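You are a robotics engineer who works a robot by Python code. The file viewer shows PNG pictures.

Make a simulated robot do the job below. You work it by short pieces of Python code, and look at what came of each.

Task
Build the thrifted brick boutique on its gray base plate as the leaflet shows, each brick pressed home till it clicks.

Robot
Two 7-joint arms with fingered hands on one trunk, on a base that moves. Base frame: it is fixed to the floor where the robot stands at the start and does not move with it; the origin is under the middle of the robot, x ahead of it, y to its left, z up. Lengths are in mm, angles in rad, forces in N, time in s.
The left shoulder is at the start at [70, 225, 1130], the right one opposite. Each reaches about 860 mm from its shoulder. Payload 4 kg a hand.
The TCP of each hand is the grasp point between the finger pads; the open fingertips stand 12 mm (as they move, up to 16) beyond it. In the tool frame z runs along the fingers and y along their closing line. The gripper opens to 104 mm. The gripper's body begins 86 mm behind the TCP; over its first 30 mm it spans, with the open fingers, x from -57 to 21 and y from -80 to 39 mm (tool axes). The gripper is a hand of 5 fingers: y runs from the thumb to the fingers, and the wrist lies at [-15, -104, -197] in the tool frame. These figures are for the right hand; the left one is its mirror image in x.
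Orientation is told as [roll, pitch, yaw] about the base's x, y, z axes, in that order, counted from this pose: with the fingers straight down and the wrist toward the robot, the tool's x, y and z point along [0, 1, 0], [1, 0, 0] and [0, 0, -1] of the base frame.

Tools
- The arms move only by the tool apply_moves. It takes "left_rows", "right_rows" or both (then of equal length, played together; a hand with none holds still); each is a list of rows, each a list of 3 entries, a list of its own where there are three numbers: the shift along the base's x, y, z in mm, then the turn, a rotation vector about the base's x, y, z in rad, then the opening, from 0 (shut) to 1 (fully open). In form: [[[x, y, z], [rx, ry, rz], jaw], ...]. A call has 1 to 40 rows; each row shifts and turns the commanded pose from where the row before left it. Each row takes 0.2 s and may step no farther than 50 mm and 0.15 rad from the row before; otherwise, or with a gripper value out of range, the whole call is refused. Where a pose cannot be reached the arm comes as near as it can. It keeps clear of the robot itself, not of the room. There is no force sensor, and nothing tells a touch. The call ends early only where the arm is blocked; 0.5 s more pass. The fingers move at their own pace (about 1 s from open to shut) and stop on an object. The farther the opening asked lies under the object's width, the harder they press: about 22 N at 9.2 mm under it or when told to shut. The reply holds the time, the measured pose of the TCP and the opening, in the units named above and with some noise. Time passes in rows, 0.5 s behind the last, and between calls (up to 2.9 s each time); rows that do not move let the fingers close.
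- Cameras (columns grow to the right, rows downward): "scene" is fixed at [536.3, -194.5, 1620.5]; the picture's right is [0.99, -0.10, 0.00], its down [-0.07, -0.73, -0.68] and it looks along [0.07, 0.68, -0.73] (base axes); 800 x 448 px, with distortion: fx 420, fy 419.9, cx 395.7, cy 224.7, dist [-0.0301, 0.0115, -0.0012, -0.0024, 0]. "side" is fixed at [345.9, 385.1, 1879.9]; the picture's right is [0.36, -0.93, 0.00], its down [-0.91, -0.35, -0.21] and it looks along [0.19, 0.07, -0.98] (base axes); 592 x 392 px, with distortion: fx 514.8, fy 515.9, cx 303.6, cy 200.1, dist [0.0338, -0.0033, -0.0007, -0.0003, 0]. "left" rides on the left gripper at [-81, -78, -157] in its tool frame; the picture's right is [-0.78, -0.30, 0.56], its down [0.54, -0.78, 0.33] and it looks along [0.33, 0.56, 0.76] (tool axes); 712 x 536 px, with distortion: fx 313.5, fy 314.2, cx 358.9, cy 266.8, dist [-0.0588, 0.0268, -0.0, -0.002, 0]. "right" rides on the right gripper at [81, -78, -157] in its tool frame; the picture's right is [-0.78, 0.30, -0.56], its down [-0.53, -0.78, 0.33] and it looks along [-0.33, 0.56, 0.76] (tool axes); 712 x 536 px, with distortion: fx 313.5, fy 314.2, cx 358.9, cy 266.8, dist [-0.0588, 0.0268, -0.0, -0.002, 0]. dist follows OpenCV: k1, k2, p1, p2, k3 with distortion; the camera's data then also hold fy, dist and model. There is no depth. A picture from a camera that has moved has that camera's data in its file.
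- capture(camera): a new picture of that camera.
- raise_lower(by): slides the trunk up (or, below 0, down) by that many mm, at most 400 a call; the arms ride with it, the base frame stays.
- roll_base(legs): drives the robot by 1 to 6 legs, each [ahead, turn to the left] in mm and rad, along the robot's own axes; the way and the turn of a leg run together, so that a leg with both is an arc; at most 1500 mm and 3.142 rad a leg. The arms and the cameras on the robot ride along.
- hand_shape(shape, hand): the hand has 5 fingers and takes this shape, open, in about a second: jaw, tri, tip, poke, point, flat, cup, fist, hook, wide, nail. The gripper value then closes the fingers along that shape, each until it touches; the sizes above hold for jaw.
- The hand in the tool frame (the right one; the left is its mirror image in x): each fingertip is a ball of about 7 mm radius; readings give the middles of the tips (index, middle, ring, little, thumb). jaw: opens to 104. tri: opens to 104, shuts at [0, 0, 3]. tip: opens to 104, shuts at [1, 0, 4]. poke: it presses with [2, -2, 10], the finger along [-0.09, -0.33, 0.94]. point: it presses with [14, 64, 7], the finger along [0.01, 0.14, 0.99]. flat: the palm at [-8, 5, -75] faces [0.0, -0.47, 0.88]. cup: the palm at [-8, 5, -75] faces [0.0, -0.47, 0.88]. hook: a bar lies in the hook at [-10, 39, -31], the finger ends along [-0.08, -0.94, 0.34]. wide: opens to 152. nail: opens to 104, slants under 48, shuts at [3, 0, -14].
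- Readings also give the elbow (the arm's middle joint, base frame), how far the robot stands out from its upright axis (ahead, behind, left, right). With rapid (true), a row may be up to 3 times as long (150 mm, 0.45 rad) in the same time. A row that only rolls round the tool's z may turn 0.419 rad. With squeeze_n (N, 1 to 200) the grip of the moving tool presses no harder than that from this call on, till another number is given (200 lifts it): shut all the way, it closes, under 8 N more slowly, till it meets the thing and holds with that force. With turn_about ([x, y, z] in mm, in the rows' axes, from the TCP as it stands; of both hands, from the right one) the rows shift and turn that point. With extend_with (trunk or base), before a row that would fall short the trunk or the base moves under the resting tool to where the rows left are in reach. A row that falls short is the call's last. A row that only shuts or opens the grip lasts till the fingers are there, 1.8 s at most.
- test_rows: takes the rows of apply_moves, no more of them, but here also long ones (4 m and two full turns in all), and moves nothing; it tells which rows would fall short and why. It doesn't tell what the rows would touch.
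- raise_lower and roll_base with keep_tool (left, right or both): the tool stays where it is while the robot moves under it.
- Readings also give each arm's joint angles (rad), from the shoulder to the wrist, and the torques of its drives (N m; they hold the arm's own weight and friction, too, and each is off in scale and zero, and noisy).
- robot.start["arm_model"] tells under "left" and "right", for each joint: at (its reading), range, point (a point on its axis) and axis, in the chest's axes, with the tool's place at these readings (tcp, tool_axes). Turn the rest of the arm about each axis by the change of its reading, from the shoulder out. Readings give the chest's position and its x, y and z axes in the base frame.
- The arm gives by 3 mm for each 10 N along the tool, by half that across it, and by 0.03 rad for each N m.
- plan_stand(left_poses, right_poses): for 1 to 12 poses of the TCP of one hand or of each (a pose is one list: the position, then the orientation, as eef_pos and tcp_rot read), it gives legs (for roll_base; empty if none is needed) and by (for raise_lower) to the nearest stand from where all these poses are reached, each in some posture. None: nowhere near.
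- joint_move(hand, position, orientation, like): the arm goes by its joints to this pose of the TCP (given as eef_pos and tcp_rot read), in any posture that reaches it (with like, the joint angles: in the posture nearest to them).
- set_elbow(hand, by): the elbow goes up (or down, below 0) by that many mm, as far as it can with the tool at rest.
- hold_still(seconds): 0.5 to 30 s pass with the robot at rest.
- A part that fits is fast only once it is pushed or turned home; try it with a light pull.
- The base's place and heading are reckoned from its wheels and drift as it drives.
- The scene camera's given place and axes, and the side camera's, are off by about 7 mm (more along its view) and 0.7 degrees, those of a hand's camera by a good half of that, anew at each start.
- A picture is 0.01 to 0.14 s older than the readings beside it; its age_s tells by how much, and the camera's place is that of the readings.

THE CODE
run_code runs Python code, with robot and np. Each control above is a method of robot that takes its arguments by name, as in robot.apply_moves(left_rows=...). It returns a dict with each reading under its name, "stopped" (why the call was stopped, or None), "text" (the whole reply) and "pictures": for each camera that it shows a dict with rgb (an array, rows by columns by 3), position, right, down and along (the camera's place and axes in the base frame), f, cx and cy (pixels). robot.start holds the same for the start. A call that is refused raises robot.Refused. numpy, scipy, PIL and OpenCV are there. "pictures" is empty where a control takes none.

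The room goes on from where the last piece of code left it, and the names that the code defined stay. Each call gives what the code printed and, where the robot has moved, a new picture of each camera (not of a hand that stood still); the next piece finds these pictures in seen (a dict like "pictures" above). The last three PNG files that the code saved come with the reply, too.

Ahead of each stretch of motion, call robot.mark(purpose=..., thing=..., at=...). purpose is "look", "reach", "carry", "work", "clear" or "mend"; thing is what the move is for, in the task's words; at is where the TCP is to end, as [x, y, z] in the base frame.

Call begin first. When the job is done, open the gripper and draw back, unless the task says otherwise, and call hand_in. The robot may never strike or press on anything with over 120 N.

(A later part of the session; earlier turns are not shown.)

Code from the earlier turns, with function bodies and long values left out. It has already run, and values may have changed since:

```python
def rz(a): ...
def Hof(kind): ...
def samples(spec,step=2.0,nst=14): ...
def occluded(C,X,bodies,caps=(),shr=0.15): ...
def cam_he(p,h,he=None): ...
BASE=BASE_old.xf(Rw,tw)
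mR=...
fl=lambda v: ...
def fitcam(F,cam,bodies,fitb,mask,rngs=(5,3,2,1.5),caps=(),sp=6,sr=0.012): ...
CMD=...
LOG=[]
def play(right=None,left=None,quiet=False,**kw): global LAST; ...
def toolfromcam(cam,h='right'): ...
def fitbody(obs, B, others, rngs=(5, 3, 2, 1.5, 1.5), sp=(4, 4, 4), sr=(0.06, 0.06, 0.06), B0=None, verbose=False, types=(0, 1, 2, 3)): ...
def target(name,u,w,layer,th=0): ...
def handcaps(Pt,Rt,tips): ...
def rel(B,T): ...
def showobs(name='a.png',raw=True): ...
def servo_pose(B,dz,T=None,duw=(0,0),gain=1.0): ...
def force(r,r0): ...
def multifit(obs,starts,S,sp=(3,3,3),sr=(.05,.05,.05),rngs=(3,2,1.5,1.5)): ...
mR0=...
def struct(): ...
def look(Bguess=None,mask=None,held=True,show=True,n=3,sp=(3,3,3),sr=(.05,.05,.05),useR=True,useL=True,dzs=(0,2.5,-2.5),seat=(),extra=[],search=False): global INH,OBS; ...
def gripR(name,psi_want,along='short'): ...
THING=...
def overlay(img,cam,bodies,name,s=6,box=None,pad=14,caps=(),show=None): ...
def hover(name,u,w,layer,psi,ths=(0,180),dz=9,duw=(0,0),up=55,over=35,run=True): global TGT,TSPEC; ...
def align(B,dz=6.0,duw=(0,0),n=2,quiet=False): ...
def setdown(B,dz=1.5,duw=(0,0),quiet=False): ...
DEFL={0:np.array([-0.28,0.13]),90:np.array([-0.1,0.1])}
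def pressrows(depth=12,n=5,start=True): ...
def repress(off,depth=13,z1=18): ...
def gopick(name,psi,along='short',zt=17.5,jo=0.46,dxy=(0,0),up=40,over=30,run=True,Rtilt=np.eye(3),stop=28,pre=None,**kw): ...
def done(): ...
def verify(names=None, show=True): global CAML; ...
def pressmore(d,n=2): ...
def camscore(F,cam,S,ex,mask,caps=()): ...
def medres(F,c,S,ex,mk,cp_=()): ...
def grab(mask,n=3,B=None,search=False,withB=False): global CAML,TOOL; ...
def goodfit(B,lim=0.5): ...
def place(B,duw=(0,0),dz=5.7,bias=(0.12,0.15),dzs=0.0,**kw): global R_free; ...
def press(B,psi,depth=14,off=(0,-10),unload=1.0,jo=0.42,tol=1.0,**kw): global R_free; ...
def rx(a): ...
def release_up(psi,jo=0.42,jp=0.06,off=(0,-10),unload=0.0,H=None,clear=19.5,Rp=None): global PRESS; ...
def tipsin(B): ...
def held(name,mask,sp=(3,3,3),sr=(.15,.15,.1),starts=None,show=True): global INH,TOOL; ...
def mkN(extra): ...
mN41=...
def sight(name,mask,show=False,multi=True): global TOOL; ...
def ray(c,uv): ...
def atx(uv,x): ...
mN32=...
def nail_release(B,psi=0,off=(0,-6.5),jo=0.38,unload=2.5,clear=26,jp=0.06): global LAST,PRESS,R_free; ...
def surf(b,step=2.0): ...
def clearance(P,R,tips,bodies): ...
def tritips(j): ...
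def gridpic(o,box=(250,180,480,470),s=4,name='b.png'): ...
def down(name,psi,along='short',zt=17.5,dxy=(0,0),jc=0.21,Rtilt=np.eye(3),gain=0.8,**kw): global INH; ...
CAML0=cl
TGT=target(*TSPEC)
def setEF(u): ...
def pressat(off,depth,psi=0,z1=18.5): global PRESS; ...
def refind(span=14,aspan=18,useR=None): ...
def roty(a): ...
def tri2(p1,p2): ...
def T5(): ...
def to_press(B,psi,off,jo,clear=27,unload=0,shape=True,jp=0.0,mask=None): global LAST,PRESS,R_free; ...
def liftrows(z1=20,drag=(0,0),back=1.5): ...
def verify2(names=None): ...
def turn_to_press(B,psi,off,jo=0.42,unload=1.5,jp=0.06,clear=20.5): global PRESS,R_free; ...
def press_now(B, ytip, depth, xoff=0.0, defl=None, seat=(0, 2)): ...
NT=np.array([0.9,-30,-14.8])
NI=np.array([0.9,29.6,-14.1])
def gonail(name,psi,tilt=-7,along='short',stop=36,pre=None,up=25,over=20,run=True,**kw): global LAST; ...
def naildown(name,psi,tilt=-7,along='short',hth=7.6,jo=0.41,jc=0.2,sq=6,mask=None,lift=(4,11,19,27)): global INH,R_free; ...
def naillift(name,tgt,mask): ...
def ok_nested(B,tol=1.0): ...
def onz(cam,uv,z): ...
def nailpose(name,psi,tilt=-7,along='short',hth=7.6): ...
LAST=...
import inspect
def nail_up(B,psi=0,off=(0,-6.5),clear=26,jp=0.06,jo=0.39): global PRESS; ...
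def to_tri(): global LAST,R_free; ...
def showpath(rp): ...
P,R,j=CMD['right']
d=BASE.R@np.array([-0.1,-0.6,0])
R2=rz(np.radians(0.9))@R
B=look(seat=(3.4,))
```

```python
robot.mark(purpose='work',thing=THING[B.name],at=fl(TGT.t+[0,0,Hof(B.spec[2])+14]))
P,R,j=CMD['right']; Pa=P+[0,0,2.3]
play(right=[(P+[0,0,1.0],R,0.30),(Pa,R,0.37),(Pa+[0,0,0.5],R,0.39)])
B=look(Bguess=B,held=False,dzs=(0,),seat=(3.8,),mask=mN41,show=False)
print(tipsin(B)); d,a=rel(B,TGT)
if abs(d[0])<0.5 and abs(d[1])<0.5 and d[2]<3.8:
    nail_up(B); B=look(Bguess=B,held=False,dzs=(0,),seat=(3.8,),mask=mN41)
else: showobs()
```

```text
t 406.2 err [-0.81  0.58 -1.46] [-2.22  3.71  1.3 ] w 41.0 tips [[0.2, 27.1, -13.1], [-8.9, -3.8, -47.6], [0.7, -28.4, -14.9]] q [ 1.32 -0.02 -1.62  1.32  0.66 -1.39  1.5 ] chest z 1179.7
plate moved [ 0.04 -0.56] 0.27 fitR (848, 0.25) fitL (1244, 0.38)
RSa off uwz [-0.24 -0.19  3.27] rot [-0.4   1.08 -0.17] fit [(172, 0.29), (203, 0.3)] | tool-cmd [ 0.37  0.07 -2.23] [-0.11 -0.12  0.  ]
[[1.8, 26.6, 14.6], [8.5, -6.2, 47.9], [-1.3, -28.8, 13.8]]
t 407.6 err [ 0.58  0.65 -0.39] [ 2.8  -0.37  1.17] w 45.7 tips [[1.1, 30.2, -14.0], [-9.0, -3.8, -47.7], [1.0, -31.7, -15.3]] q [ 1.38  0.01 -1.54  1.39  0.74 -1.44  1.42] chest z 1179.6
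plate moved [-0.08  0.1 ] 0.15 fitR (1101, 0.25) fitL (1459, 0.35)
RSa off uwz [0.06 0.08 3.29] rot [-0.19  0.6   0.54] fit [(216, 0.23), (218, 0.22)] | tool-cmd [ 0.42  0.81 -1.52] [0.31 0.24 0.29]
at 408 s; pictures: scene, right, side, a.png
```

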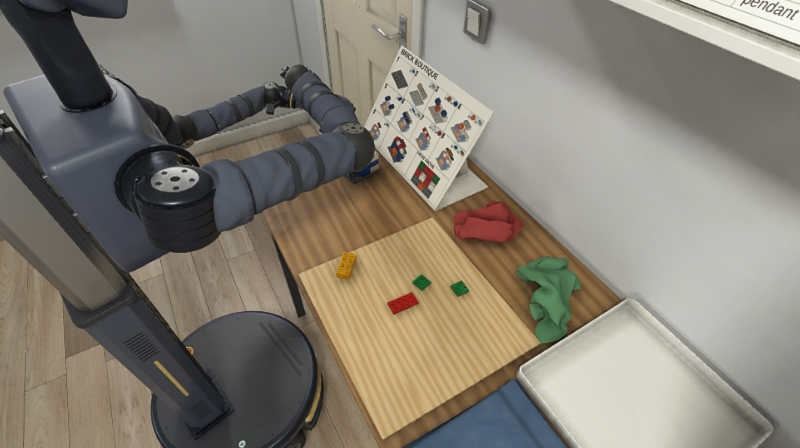

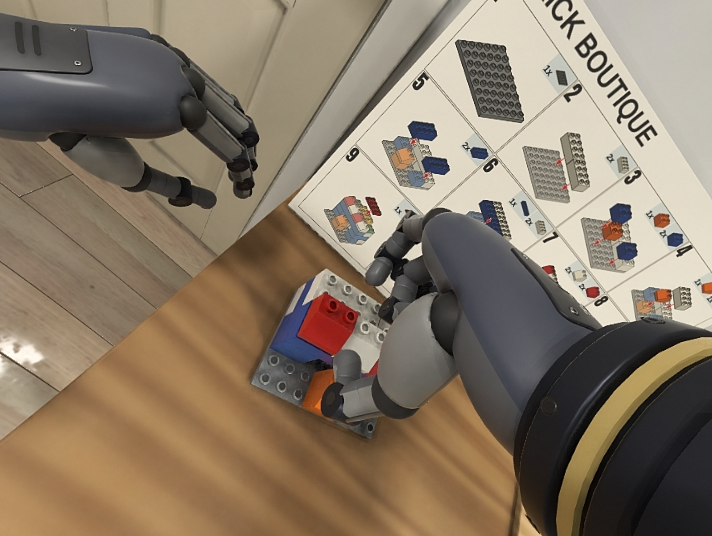

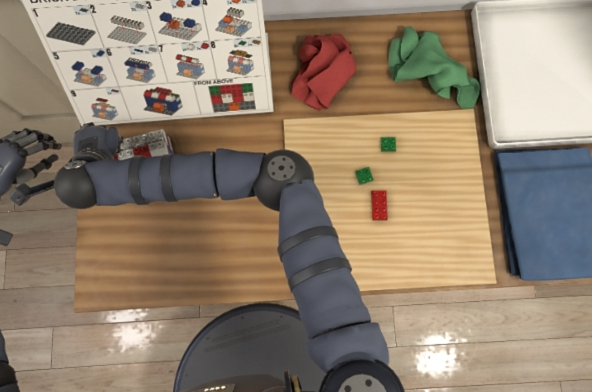

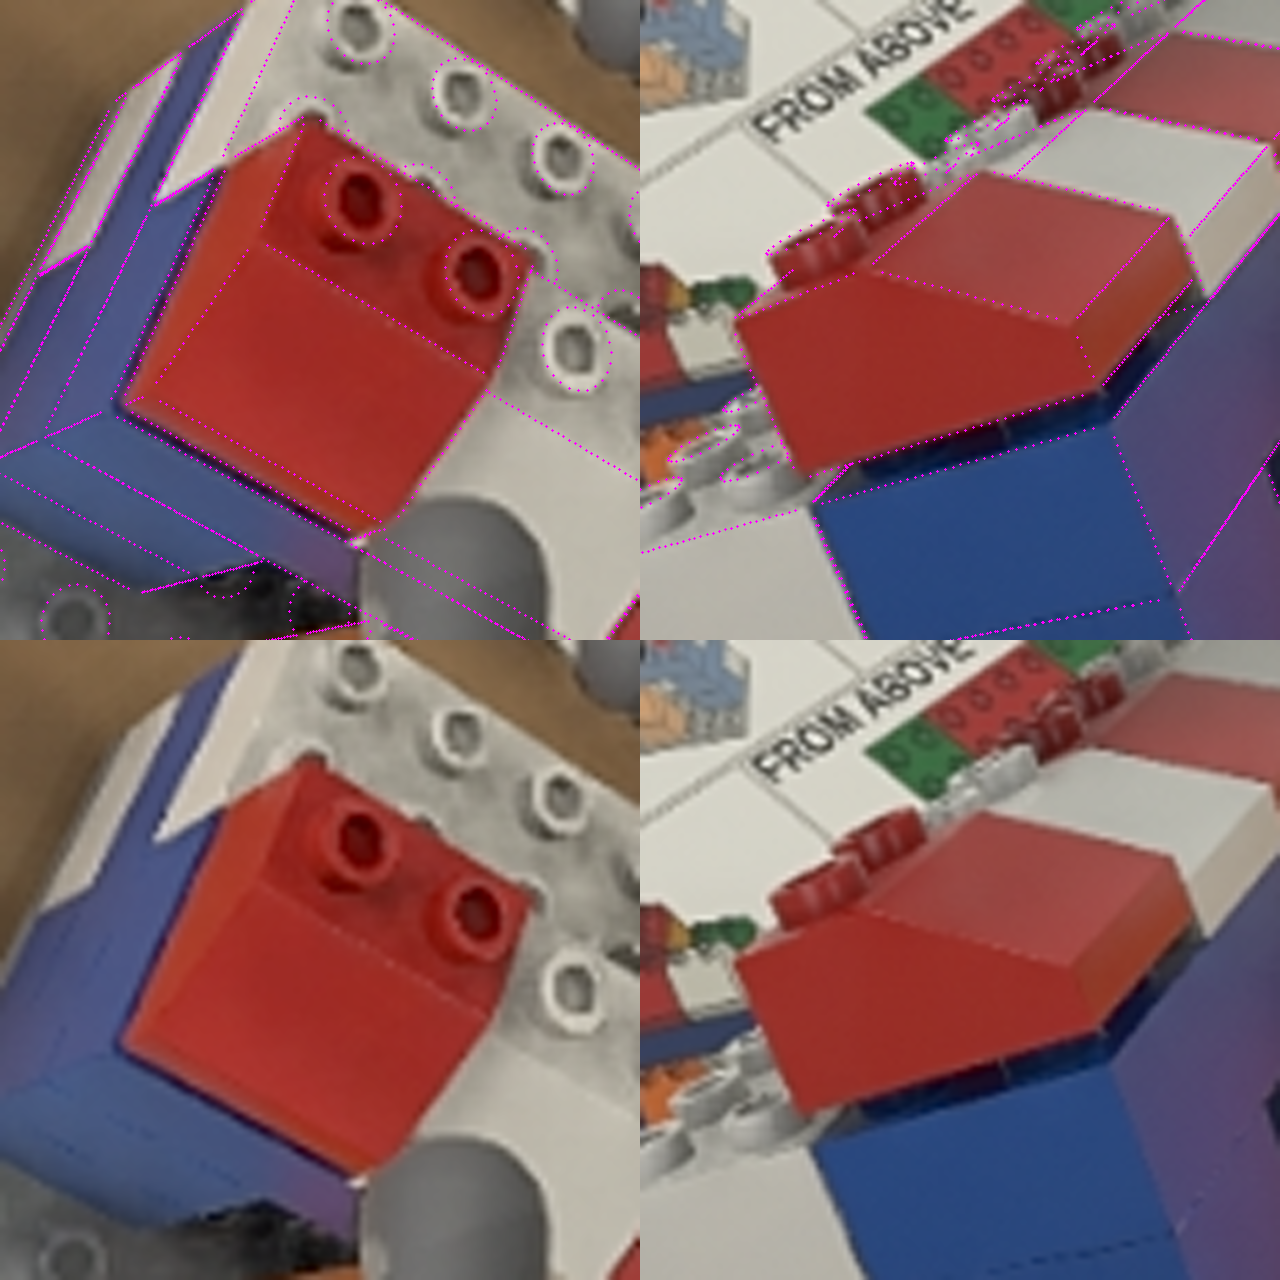

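```python
print(DEFL)
to_tri()
B=look(Bguess=B,held=False,dzs=(0,),seat=(3.8,),mask=mR0)
print(tipsin(TGT))
```

```text
{0: array([-0.28,  0.08]), 90: array([-0.22,  0.1 ])}
t 410.6 err [ 0.08  1.05 -0.79] [ 2.8  -0.37  1.17] w 9.5 tips [[8.2, 11.3, 4.3], [-8.8, 11.5, 3.9], [-0.2, -14.4, 3.0]] q [ 1.37  0.01 -1.55  1.38  0.73 -1.43  1.42] chest z 1179.7
plate moved [0.14 0.01] -0.03 fitR (1306, 0.27) fitL (1411, 0.36)
RSa off uwz [0.05 0.14 3.31] rot [0.06 0.5  0.19] fit [(85, 0.15), (211, 0.26)] | tool-cmd [-0.31  0.4  -2.47] [0.07 0.03 0.14]
[[-9.2, 3.8, 38.3], [7.8, 4.0, 38.7], [-0.8, -21.9, 39.6]]
at 411 s; pictures: scene, right, side, a.png
```

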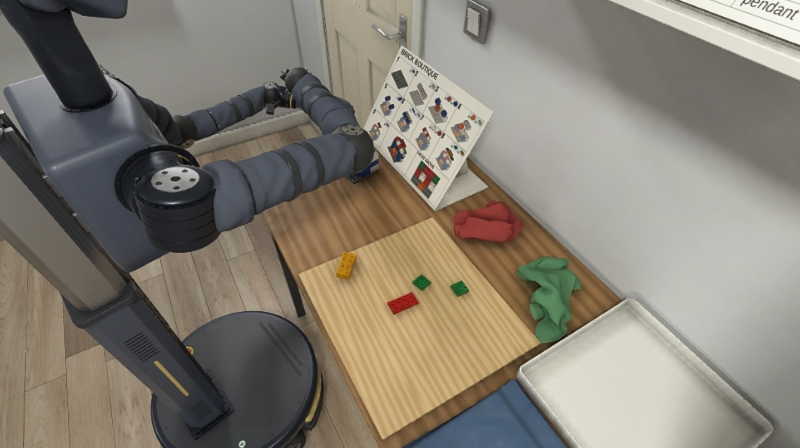

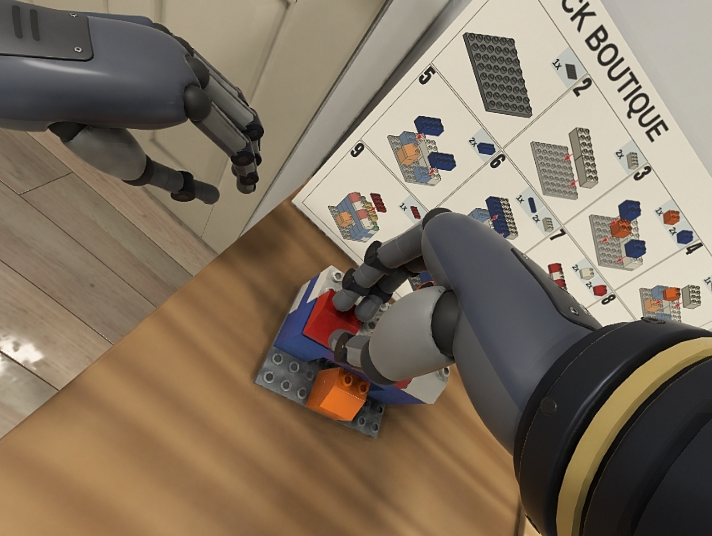

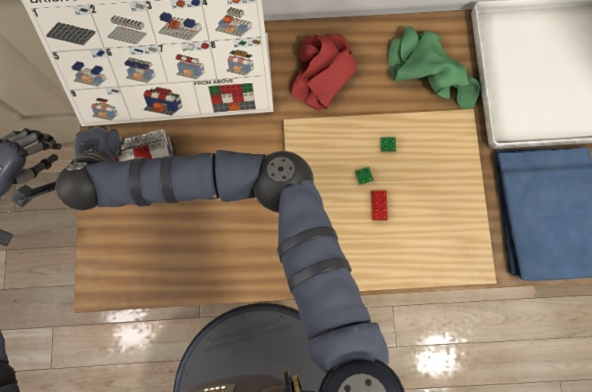

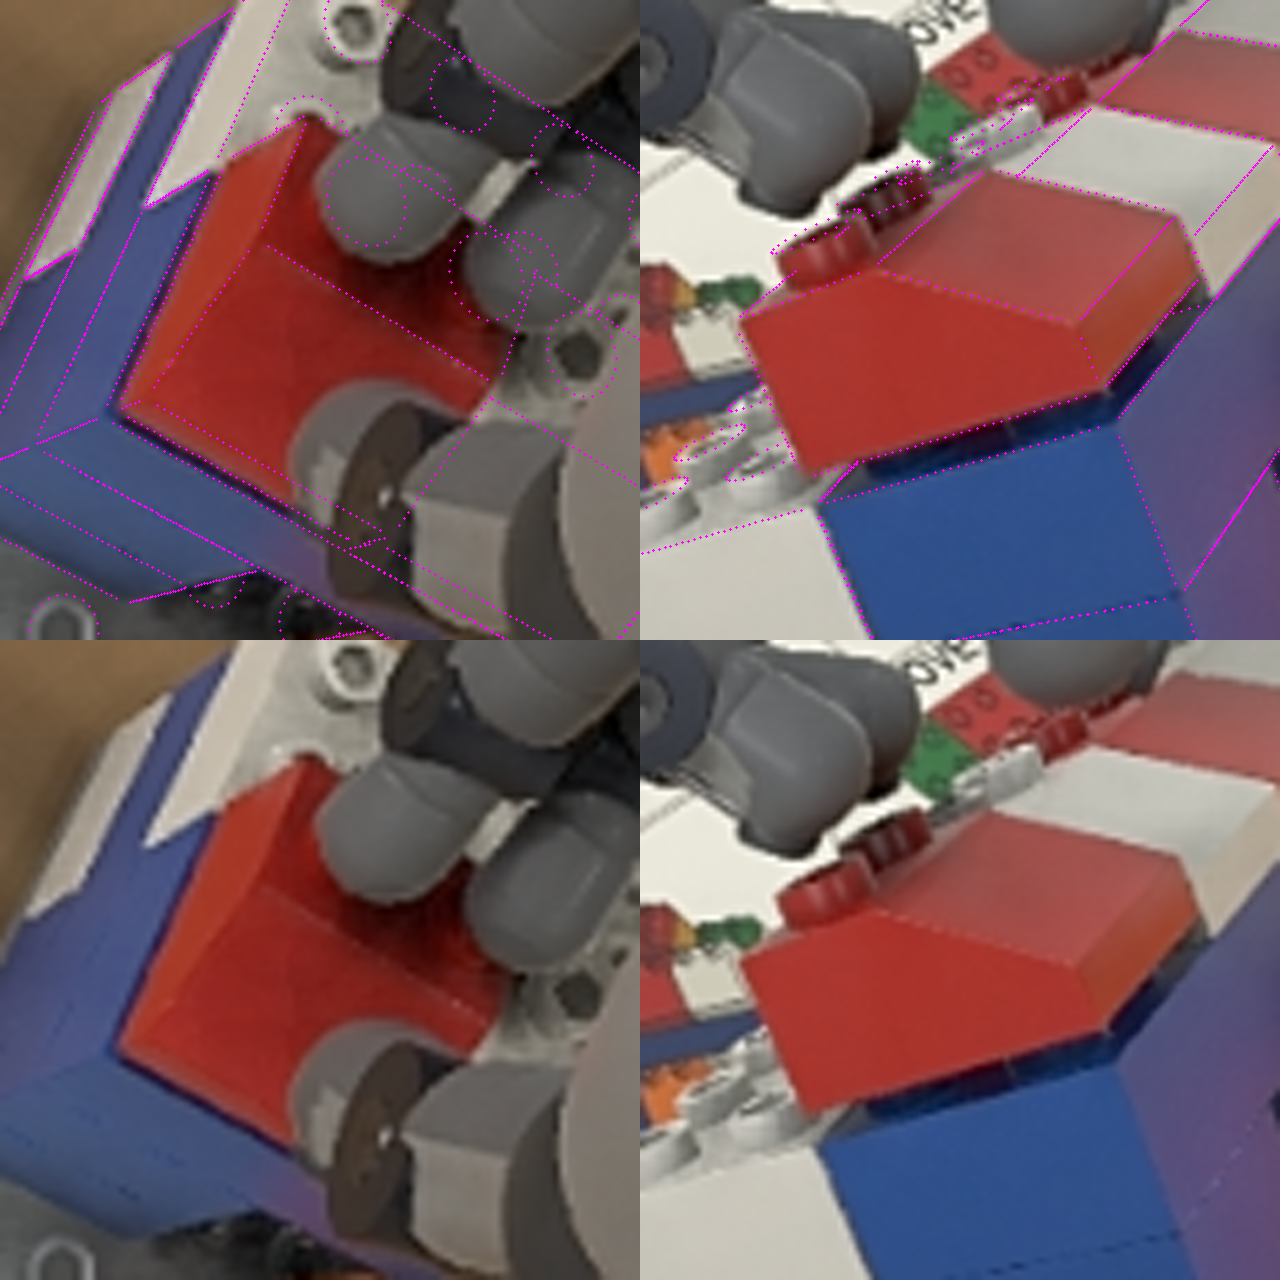

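```python
B=press_now(B,6.0,16.5,defl=(-0.28,0.08))
```

```text
t 412.3 err [-0.5   5.11 15.74] [27.52 -7.78  8.36] w 7.3 tips [[8.7, 8.4, 3.2], [-9.3, 8.4, 3.6], [0.0, -10.6, 3.2]] q [ 1.36  0.03 -1.58  1.39  0.7  -1.38  1.44] chest z 1182.2
force [  5.8   -4.5  -26.27]
plate moved [-1.65  0.55] 0.16 fitR (1383, 0.26) fitL (1284, 0.31)
RSa off uwz [ 0.14 -0.04 -0.1 ] rot [-0.46 -0.15  0.49] fit [(103, 0.2), (181, 0.26)] | tool-cmd [-4.82  3.76 14.16] [1.28 0.8  0.64]
tool-top [ 0.67  1.87 11.13] [[-6.8, 4.5, 32.0], [11.2, 4.6, 31.4], [2.0, -14.5, 31.5]]
at 412 s; pictures: scene, right, side, a.png
```

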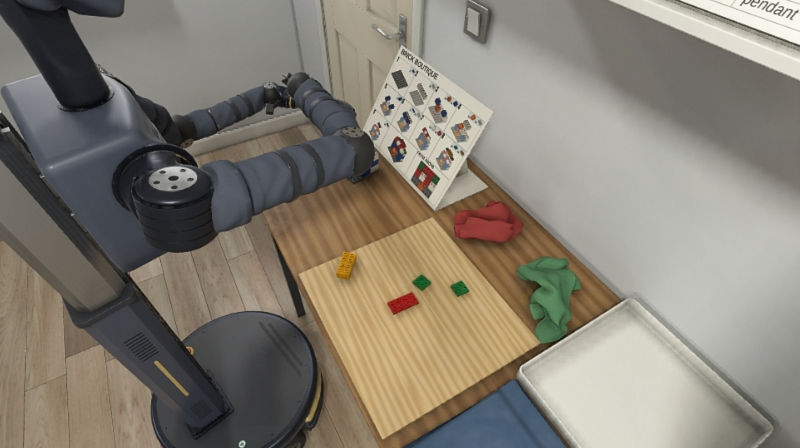

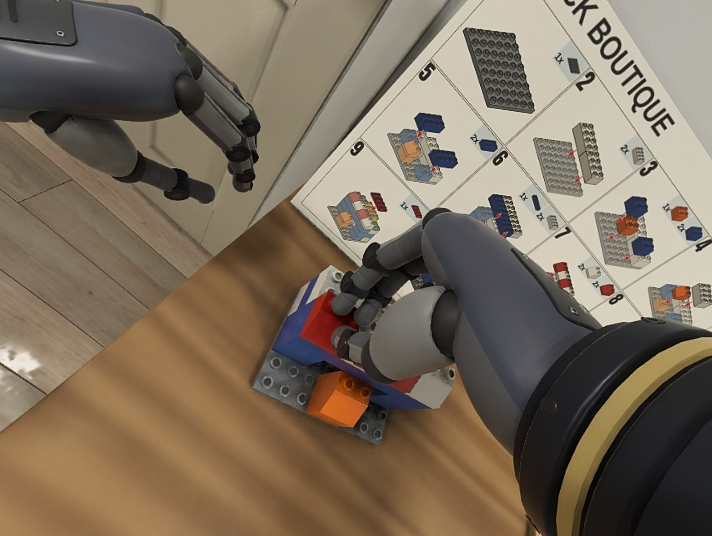

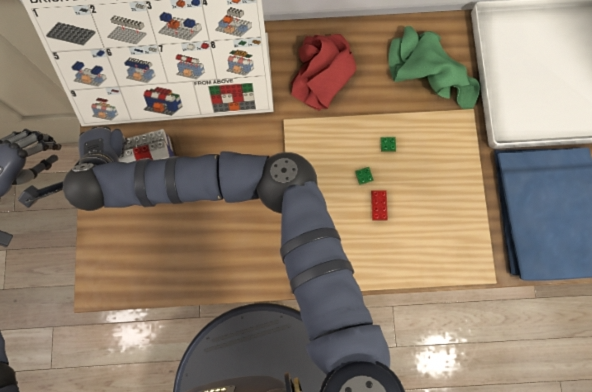

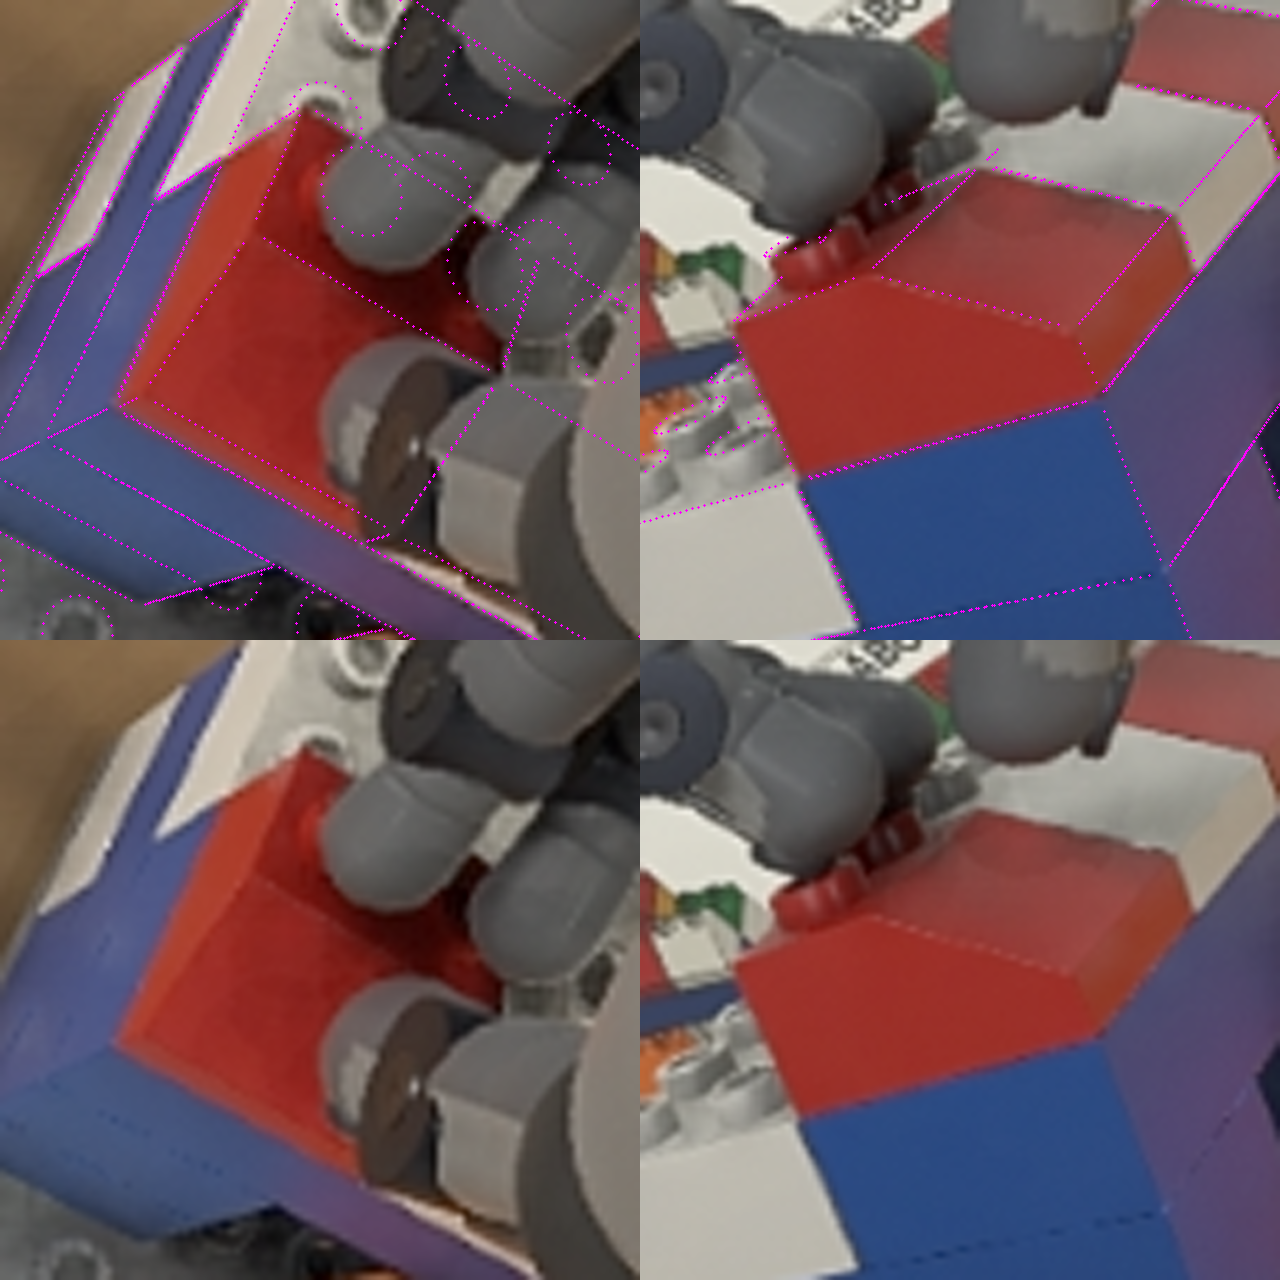

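```python
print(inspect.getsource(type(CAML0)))
print('left cam in T',BASE.R.T@(CAML0.pos-BASE.t) if hasattr(CAML0,'pos') else vars(CAML0))
print('left tcp T',BASE.R.T@(np.array(LAST['left_eef_pos'])-BASE.t), BASE.R.T@CMD['left'][1], CMD['left'][2])
print(LAST['left_joint angles'],LAST['left_fingertips'])
prev=None
for t,P,R,r in LOG:
    e=np.array(r['right_eef_pos'])-P
    if e[2]>8 and prev is not None:
        Rl=BASE.R.T@R; psi=np.degrees(np.arctan2(-Rl[0,1],Rl[1,1]))
        print(t,'pos',np.round(BASE.R.T@(np.array(r['right_eef_pos'])-BASE.t),0),'psi',round(psi),'err',np.round(BASE.R.T@e,1),'F',np.round(force(r,prev),1),'tips',[r['right_fingertips'][i] for i in (0,1,4)])
    elif e[2]<2: prev=r
```

```text
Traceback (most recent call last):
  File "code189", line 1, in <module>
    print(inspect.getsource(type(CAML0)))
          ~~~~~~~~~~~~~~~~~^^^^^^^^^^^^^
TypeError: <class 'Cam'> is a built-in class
at 412 s; pictures: none, as the robot has not moved
```

```python
print({k:(np.round(v,2) if isinstance(v,np.ndarray) and v.size<20 else type(v)) for k,v in vars(CAML0).items()}, [m for m in dir(CAML0) if not m.startswith('_')])
print('left tcp T',BASE.R.T@(np.array(LAST['left_eef_pos'])-BASE.t), BASE.R.T@CMD['left'][1], CMD['left'][2])
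print(LAST['left_joint angles'],LAST['left_fingertips'])
prev=None
for t,P,R,r in LOG:
    e=np.array(r['right_eef_pos'])-P
    if e[2]>8 and prev is not None:
        Rl=BASE.R.T@R; psi=np.degrees(np.arctan2(-Rl[0,1],Rl[1,1]))
        print(t,'pos',np.round(BASE.R.T@(np.array(r['right_eef_pos'])-BASE.t),0),'psi',round(psi),'err',np.round(BASE.R.T@e,1),'F',np.round(force(r,prev),1),'tips',[r['right_fingertips'][i] for i in (0,1,4)])
    elif e[2]<2: prev=r
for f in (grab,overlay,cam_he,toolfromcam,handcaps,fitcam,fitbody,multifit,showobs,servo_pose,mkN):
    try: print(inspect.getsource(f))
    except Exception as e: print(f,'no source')
```

```text
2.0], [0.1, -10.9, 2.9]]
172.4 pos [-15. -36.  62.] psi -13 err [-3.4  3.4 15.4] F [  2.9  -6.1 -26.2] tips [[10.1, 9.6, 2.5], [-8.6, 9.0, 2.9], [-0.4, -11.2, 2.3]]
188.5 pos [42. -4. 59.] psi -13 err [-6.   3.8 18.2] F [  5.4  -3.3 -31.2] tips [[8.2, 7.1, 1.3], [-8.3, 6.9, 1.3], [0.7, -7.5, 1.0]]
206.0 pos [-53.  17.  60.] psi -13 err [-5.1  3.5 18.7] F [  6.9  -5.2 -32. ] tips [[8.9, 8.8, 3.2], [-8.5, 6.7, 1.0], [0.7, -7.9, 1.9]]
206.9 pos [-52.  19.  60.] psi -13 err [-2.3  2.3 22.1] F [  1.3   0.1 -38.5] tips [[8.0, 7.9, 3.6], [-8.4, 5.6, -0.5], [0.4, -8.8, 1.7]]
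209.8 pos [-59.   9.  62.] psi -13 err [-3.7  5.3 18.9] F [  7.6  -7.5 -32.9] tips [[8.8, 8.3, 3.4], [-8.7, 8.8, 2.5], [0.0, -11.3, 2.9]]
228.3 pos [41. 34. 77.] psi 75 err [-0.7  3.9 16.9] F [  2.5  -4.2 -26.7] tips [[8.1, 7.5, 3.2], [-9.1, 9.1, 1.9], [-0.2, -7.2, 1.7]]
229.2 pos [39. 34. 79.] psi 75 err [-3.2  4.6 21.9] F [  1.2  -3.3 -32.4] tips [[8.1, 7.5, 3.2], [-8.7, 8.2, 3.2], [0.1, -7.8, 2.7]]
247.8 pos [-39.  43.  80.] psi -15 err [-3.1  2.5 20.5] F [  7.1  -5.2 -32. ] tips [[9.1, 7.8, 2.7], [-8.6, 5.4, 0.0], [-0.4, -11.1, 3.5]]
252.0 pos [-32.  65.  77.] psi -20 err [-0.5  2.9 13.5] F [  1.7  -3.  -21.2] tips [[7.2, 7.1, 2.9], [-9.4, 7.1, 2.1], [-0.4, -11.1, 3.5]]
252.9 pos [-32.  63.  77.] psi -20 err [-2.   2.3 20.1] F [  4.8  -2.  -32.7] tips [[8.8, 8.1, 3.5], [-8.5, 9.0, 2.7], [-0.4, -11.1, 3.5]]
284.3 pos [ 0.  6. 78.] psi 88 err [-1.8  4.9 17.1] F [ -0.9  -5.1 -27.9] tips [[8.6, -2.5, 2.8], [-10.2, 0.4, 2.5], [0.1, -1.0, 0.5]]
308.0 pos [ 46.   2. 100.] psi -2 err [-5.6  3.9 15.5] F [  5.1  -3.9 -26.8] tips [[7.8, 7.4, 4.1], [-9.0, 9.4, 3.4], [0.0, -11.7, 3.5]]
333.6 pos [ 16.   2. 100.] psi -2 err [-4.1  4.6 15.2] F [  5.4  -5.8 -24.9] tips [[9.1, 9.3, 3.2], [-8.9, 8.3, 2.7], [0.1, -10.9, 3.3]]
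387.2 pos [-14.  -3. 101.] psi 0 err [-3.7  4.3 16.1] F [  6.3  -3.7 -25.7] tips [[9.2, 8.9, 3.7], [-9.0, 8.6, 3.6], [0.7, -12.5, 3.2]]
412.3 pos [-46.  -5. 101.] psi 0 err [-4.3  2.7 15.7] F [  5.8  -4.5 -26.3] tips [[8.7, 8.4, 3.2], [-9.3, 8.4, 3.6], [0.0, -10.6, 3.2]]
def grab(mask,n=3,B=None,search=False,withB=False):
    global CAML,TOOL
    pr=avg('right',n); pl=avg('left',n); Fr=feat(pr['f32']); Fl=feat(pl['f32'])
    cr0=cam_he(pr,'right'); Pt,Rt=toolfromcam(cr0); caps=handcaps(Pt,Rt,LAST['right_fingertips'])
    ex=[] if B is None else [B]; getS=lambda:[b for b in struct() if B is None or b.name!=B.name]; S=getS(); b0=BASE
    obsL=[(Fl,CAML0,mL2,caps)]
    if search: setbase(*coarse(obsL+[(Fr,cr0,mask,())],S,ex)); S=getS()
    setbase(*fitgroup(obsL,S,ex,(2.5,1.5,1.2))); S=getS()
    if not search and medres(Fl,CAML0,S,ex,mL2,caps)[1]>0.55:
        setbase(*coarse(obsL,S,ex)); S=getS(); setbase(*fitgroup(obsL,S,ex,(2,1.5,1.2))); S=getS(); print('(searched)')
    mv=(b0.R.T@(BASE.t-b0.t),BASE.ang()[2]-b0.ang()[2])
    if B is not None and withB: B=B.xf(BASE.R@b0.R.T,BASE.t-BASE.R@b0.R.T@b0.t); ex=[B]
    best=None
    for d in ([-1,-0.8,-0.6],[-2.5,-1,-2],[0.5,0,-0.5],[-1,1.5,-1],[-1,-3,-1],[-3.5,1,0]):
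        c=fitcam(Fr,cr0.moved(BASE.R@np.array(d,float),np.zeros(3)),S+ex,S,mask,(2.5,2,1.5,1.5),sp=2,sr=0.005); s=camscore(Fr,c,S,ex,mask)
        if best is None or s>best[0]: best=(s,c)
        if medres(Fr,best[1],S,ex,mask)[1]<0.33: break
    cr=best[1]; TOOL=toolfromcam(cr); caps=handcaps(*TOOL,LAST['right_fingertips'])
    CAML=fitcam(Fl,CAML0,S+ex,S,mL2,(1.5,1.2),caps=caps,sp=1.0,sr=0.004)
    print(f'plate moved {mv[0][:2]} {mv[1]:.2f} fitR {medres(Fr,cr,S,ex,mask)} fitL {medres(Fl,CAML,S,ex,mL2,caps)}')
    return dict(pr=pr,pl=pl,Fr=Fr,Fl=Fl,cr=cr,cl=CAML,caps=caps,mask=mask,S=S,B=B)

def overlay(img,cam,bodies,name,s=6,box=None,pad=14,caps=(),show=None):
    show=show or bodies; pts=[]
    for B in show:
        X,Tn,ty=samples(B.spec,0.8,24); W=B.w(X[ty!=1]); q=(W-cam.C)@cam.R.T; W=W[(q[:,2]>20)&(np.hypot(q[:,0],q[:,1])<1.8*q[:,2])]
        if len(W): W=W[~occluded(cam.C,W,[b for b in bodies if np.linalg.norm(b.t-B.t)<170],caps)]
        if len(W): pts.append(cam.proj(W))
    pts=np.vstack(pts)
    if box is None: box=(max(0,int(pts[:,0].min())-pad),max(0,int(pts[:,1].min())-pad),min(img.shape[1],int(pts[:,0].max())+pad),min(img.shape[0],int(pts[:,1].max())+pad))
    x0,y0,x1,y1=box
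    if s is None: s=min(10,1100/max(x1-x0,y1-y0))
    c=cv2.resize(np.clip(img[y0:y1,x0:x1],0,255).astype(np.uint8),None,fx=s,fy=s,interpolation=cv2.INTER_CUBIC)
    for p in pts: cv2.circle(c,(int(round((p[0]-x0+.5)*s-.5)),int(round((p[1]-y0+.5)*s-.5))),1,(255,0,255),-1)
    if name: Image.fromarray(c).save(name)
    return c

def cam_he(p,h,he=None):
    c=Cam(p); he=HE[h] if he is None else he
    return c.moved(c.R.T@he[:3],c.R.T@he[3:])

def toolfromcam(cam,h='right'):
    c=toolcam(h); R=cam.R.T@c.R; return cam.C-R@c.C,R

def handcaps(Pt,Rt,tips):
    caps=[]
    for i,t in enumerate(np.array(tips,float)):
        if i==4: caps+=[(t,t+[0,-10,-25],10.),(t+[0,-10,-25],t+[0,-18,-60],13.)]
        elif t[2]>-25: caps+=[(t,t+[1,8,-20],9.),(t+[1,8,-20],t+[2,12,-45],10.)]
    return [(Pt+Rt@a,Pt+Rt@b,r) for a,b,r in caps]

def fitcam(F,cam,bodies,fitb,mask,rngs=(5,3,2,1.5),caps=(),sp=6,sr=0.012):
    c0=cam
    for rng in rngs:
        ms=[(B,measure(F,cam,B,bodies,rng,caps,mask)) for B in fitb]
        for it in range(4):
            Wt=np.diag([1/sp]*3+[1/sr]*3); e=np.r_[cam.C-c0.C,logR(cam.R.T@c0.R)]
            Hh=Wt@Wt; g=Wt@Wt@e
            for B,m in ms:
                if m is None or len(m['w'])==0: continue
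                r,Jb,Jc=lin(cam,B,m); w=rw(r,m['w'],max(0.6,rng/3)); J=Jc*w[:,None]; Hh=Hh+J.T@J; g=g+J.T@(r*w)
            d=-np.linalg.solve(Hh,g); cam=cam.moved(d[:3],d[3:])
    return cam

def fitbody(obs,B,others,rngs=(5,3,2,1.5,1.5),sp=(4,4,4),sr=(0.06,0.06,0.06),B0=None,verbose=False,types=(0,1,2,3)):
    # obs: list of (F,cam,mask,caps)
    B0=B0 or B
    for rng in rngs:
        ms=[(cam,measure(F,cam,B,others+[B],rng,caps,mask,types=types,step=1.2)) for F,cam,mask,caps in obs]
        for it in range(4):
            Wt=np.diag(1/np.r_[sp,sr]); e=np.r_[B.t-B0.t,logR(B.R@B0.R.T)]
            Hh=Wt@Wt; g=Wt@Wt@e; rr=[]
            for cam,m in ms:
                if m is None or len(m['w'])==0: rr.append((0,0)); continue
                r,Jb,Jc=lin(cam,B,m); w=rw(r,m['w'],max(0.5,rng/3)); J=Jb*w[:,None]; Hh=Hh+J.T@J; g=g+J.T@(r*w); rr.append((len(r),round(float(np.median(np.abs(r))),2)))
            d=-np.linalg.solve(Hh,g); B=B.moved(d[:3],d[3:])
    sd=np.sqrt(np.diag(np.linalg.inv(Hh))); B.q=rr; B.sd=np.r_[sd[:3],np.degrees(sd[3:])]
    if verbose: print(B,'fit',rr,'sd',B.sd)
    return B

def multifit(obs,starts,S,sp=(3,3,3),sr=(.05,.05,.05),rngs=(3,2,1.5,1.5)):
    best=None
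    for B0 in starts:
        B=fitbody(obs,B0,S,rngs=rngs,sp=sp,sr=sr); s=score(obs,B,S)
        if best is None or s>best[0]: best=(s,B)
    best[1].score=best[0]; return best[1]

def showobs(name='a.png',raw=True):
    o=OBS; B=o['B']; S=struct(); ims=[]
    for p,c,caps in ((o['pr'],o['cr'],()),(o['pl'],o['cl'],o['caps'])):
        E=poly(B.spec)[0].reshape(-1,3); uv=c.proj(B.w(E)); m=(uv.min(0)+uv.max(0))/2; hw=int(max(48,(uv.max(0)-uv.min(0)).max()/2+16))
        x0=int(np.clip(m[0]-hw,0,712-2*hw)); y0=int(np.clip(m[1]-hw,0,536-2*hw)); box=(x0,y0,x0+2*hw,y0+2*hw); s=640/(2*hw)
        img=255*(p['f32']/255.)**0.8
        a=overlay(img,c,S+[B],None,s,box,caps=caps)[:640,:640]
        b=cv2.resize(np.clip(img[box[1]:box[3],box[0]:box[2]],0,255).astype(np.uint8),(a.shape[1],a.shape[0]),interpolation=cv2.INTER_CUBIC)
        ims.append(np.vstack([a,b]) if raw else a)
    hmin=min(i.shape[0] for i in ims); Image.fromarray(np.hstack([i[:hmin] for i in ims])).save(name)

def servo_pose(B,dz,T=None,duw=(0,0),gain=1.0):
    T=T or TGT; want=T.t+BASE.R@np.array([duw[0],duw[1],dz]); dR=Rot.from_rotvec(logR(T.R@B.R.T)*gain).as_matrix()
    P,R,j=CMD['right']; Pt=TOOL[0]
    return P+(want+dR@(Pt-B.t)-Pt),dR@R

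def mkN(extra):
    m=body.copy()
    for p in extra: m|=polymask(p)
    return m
at 412 s; pictures: none, as the robot has not moved
```

```python
print('cam T',BASE.R.T@(CAML0.C-BASE.t),'axes',np.round(CAML0.R@BASE.R,2))
print('left tcp T',BASE.R.T@(np.array(LAST['left_eef_pos'])-BASE.t), np.round(BASE.R.T@CMD['left'][1],2), CMD['left'][2])
print(LAST['left_joint angles'],LAST['left_fingertips'])
done(); S=struct()
for nm,u,l in (('Ga',48,3),('Ga',-48,3),('Y',0,3),('RP',0,4)):
    T=target(nm,u,32,l,0).moved(np.array([0,0,5.]),[0,0,0])
    X,Tn,ty=samples(T.spec,1.2,24); W=T.w(X[ty!=1])
    out=[]
    for dw in (0,40,70,100,130):
        C=CAML0.C+BASE.R@[0,dw,0]; out.append(int((~occluded(C,W,S+[T],())).sum()))
    print(nm,u,len(W),out)
```

```text
cam T [-241.87  -90.45  122.88] axes [[ 0.68 -0.54 -0.5 ]
 [-0.54  0.09 -0.83]
 [ 0.5   0.84 -0.23]]
left tcp T [-165.31   64.79   50.21] [[-0.64  0.5   0.58]
 [ 0.75  0.55  0.36]
 [-0.14  0.67 -0.73]] 0.15
[0.487, 0.48, -0.182, 1.127, 1.85, -0.951, -1.286] [[-5.8, 14.5, 3.6], [11.1, 15.4, 4.2], [26.8, 14.3, -0.5], [43.6, 17.2, -11.9], [-0.2, -15.0, 3.1]]
Ga 48 300 [77, 115, 156, 180, 212]
Ga -48 300 [148, 158, 170, 194, 209]
Y 0 548 [343, 351, 356, 374, 394]
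RP 0 504 [388, 384, 384, 394, 352]
at 412 s; pictures: none, as the robot has not moved
```

```python
print(NT,NI)
rp=gonail('Ga',90,tilt=0,pre=liftrows(20,back=0.5))
if rp:
    verify2()
    B=sight('Ga',mR,show=True)
```

```text
[  0.9 -30.  -14.8] [  0.9  29.6 -14.1]
Ga psi 90.8 rows 25
t 418.3 err [ 0.07  2.24 -0.89] [-2.66 -4.68  3.22] w 91.1 tips [[9.3, 50.4, 3.9], [-8.4, 51.1, 4.0], [0.2, -52.4, 2.9]] q [ 1.17  1.31 -1.51  1.53  2.16 -1.18 -1.61] chest z 1179.2
[[-0.1, 54.2, 4.9], [-8.7, -2.6, -43.0], [-25.5, -7.4, -54.7], [-35.8, -8.3, -62.4], [-0.1, -59.2, 1.3]]
moved [ 1.32 -0.92] -0.1 (1630, 0.39) drift [ 6.03 -2.05] 10.5
verify RSa dz -0.07 tilt [-0.08 -0.18] [(202, 0.36)] plate moved [0.   0.01] 0.0
Ga shift [-0.16 -0.01 -0.  ] 0.08 [(258, 0.23)] tool-cmd [ 1.22  1.31 -1.53]
at 424 s; pictures: scene, right, side, v.png, a.png
```

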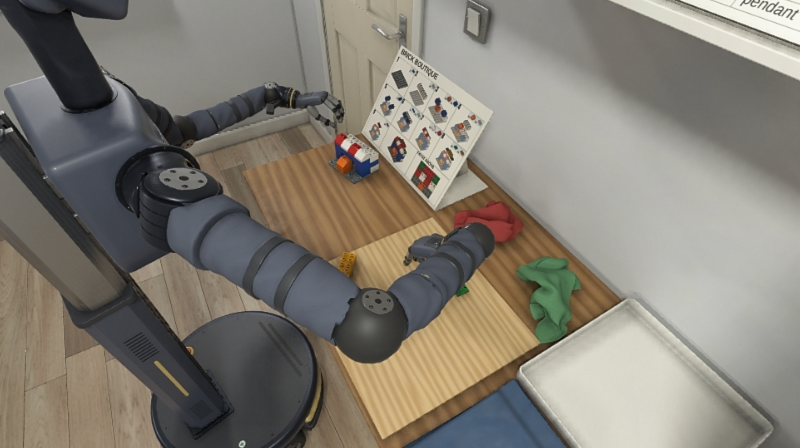

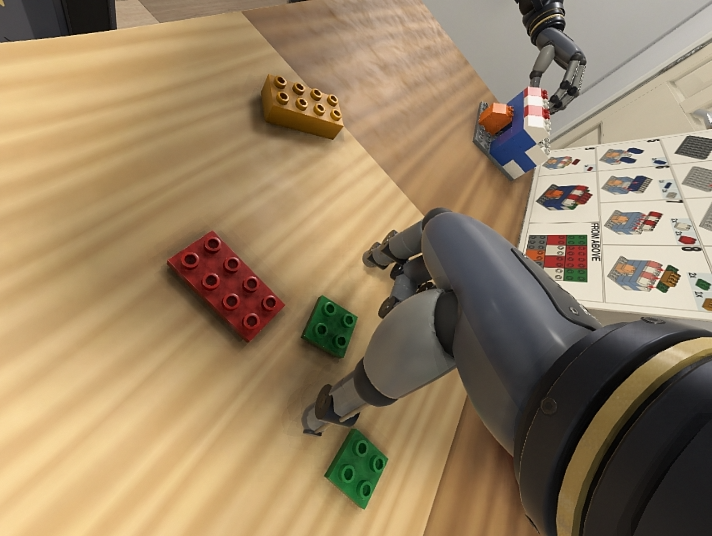

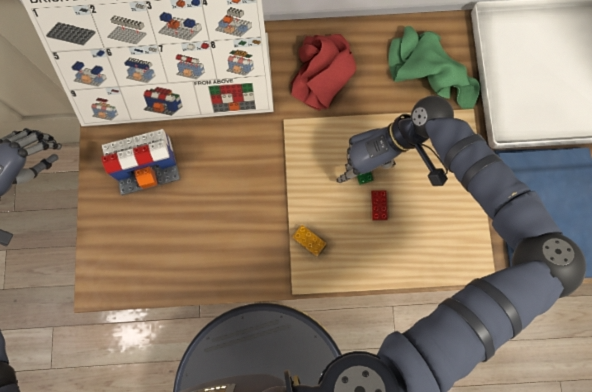

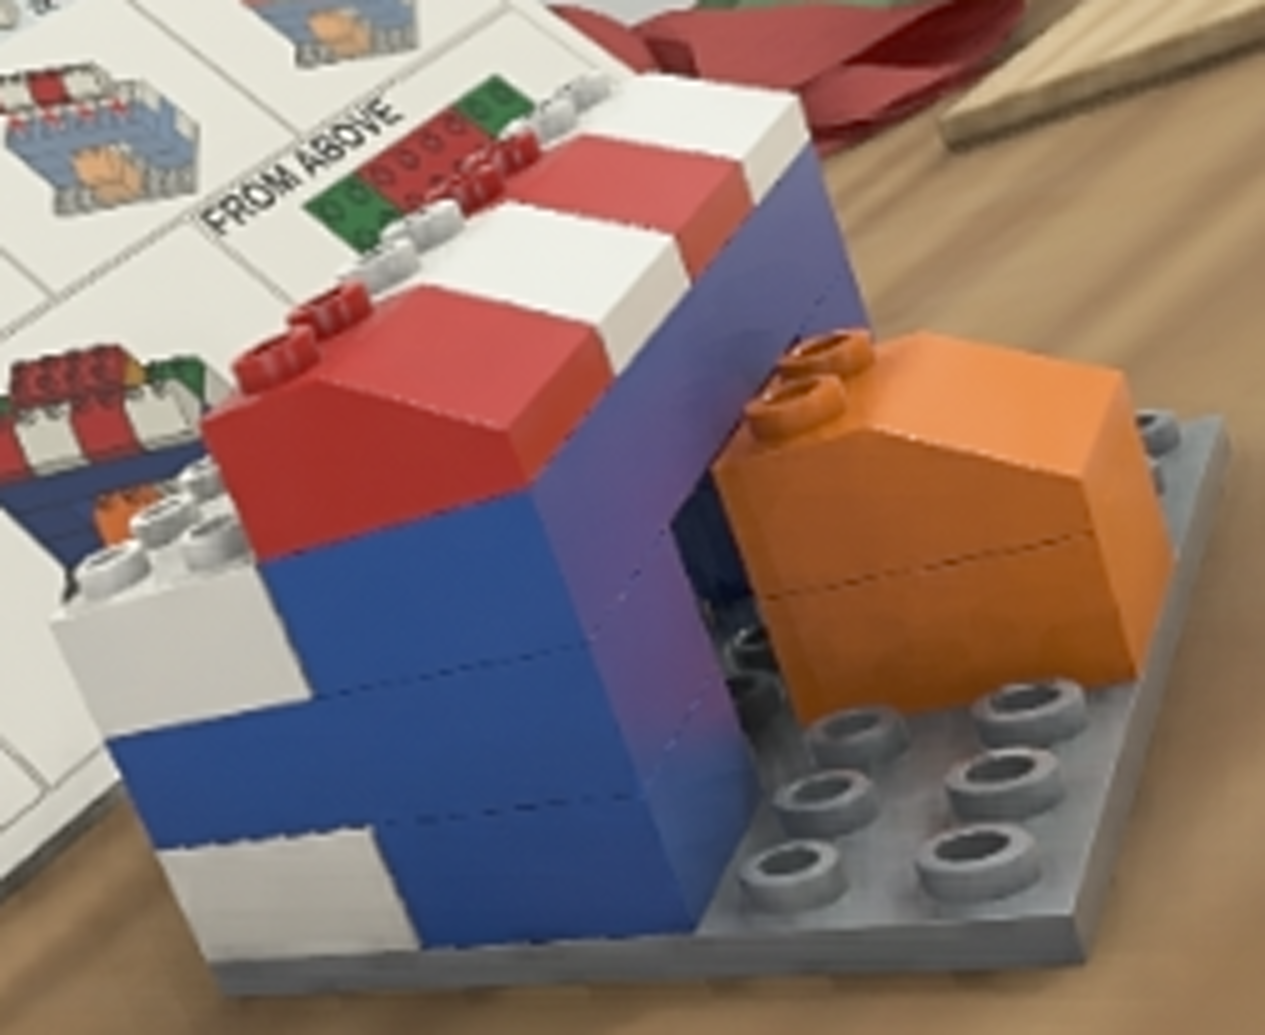

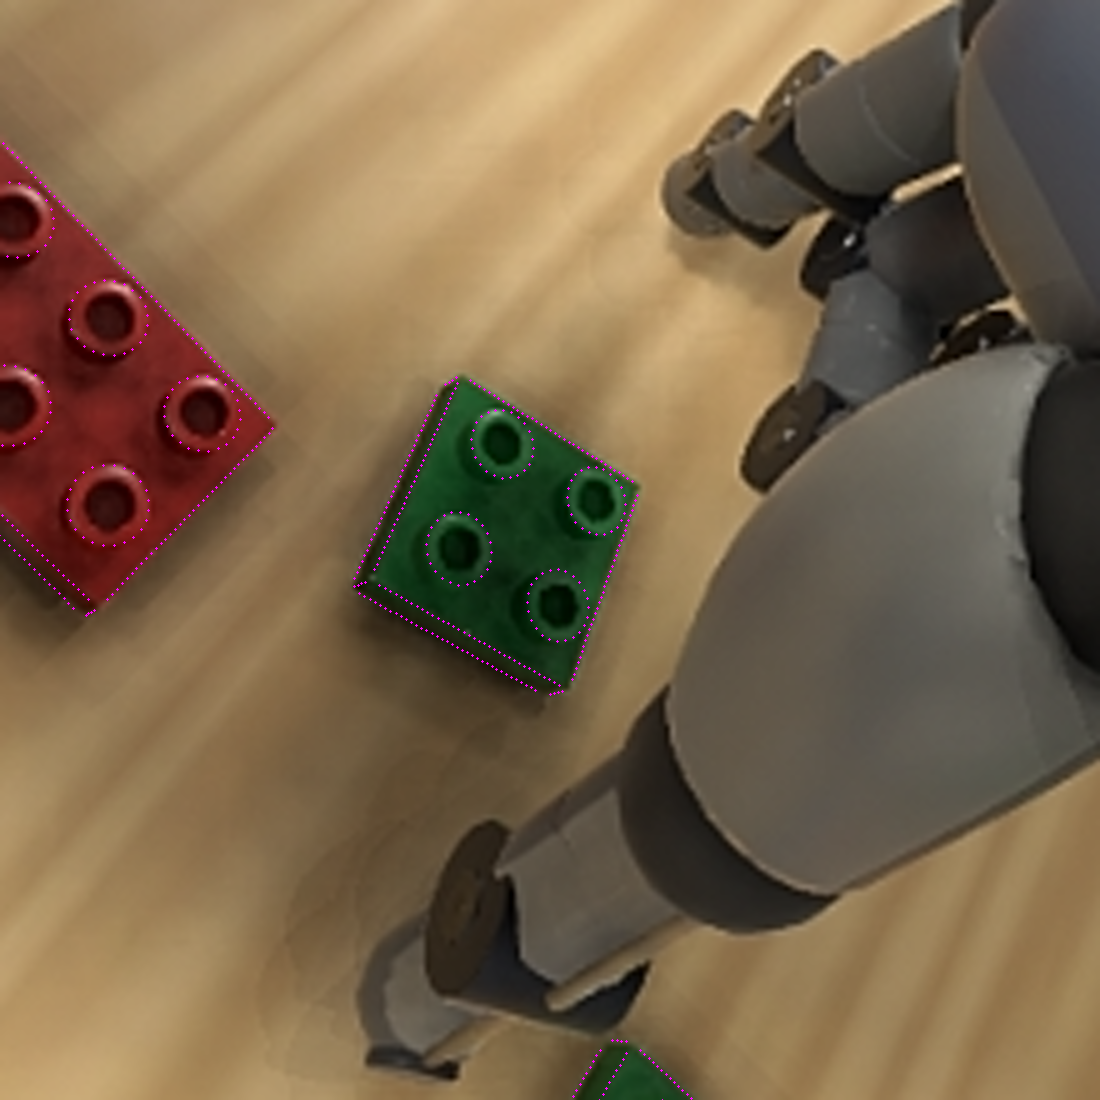

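```python
B=naildown('Ga',90,tilt=0,hth=8.6,mask=mN32)
```

```text
force [ 0.65 -0.03 -1.74] [1.0, -29.3, -15.5]
t 428.9 err [0.41 2.2  0.19] [-2.65 -4.69  1.91] w 28.0 tips [[2.2, 20.9, -13.5], [-9.1, -3.1, -56.2], [2.3, -21.3, -16.0]] q [ 1.1   1.28 -1.52  1.48  2.17 -1.12 -1.67] chest z 1179.2
gripped Ga t=[ 1.44  1.09 -4.58] rpy=[-179.47    0.57 -179.8 ] [(183, 0.19)] lift -0.85 tilt [ 0.35 -0.52]
[[-0.7, 19.9, 8.7], [11.1, -3.7, 51.5], [-0.7, -22.3, 11.6]]
at 429 s; pictures: scene, right, side, a.png
```

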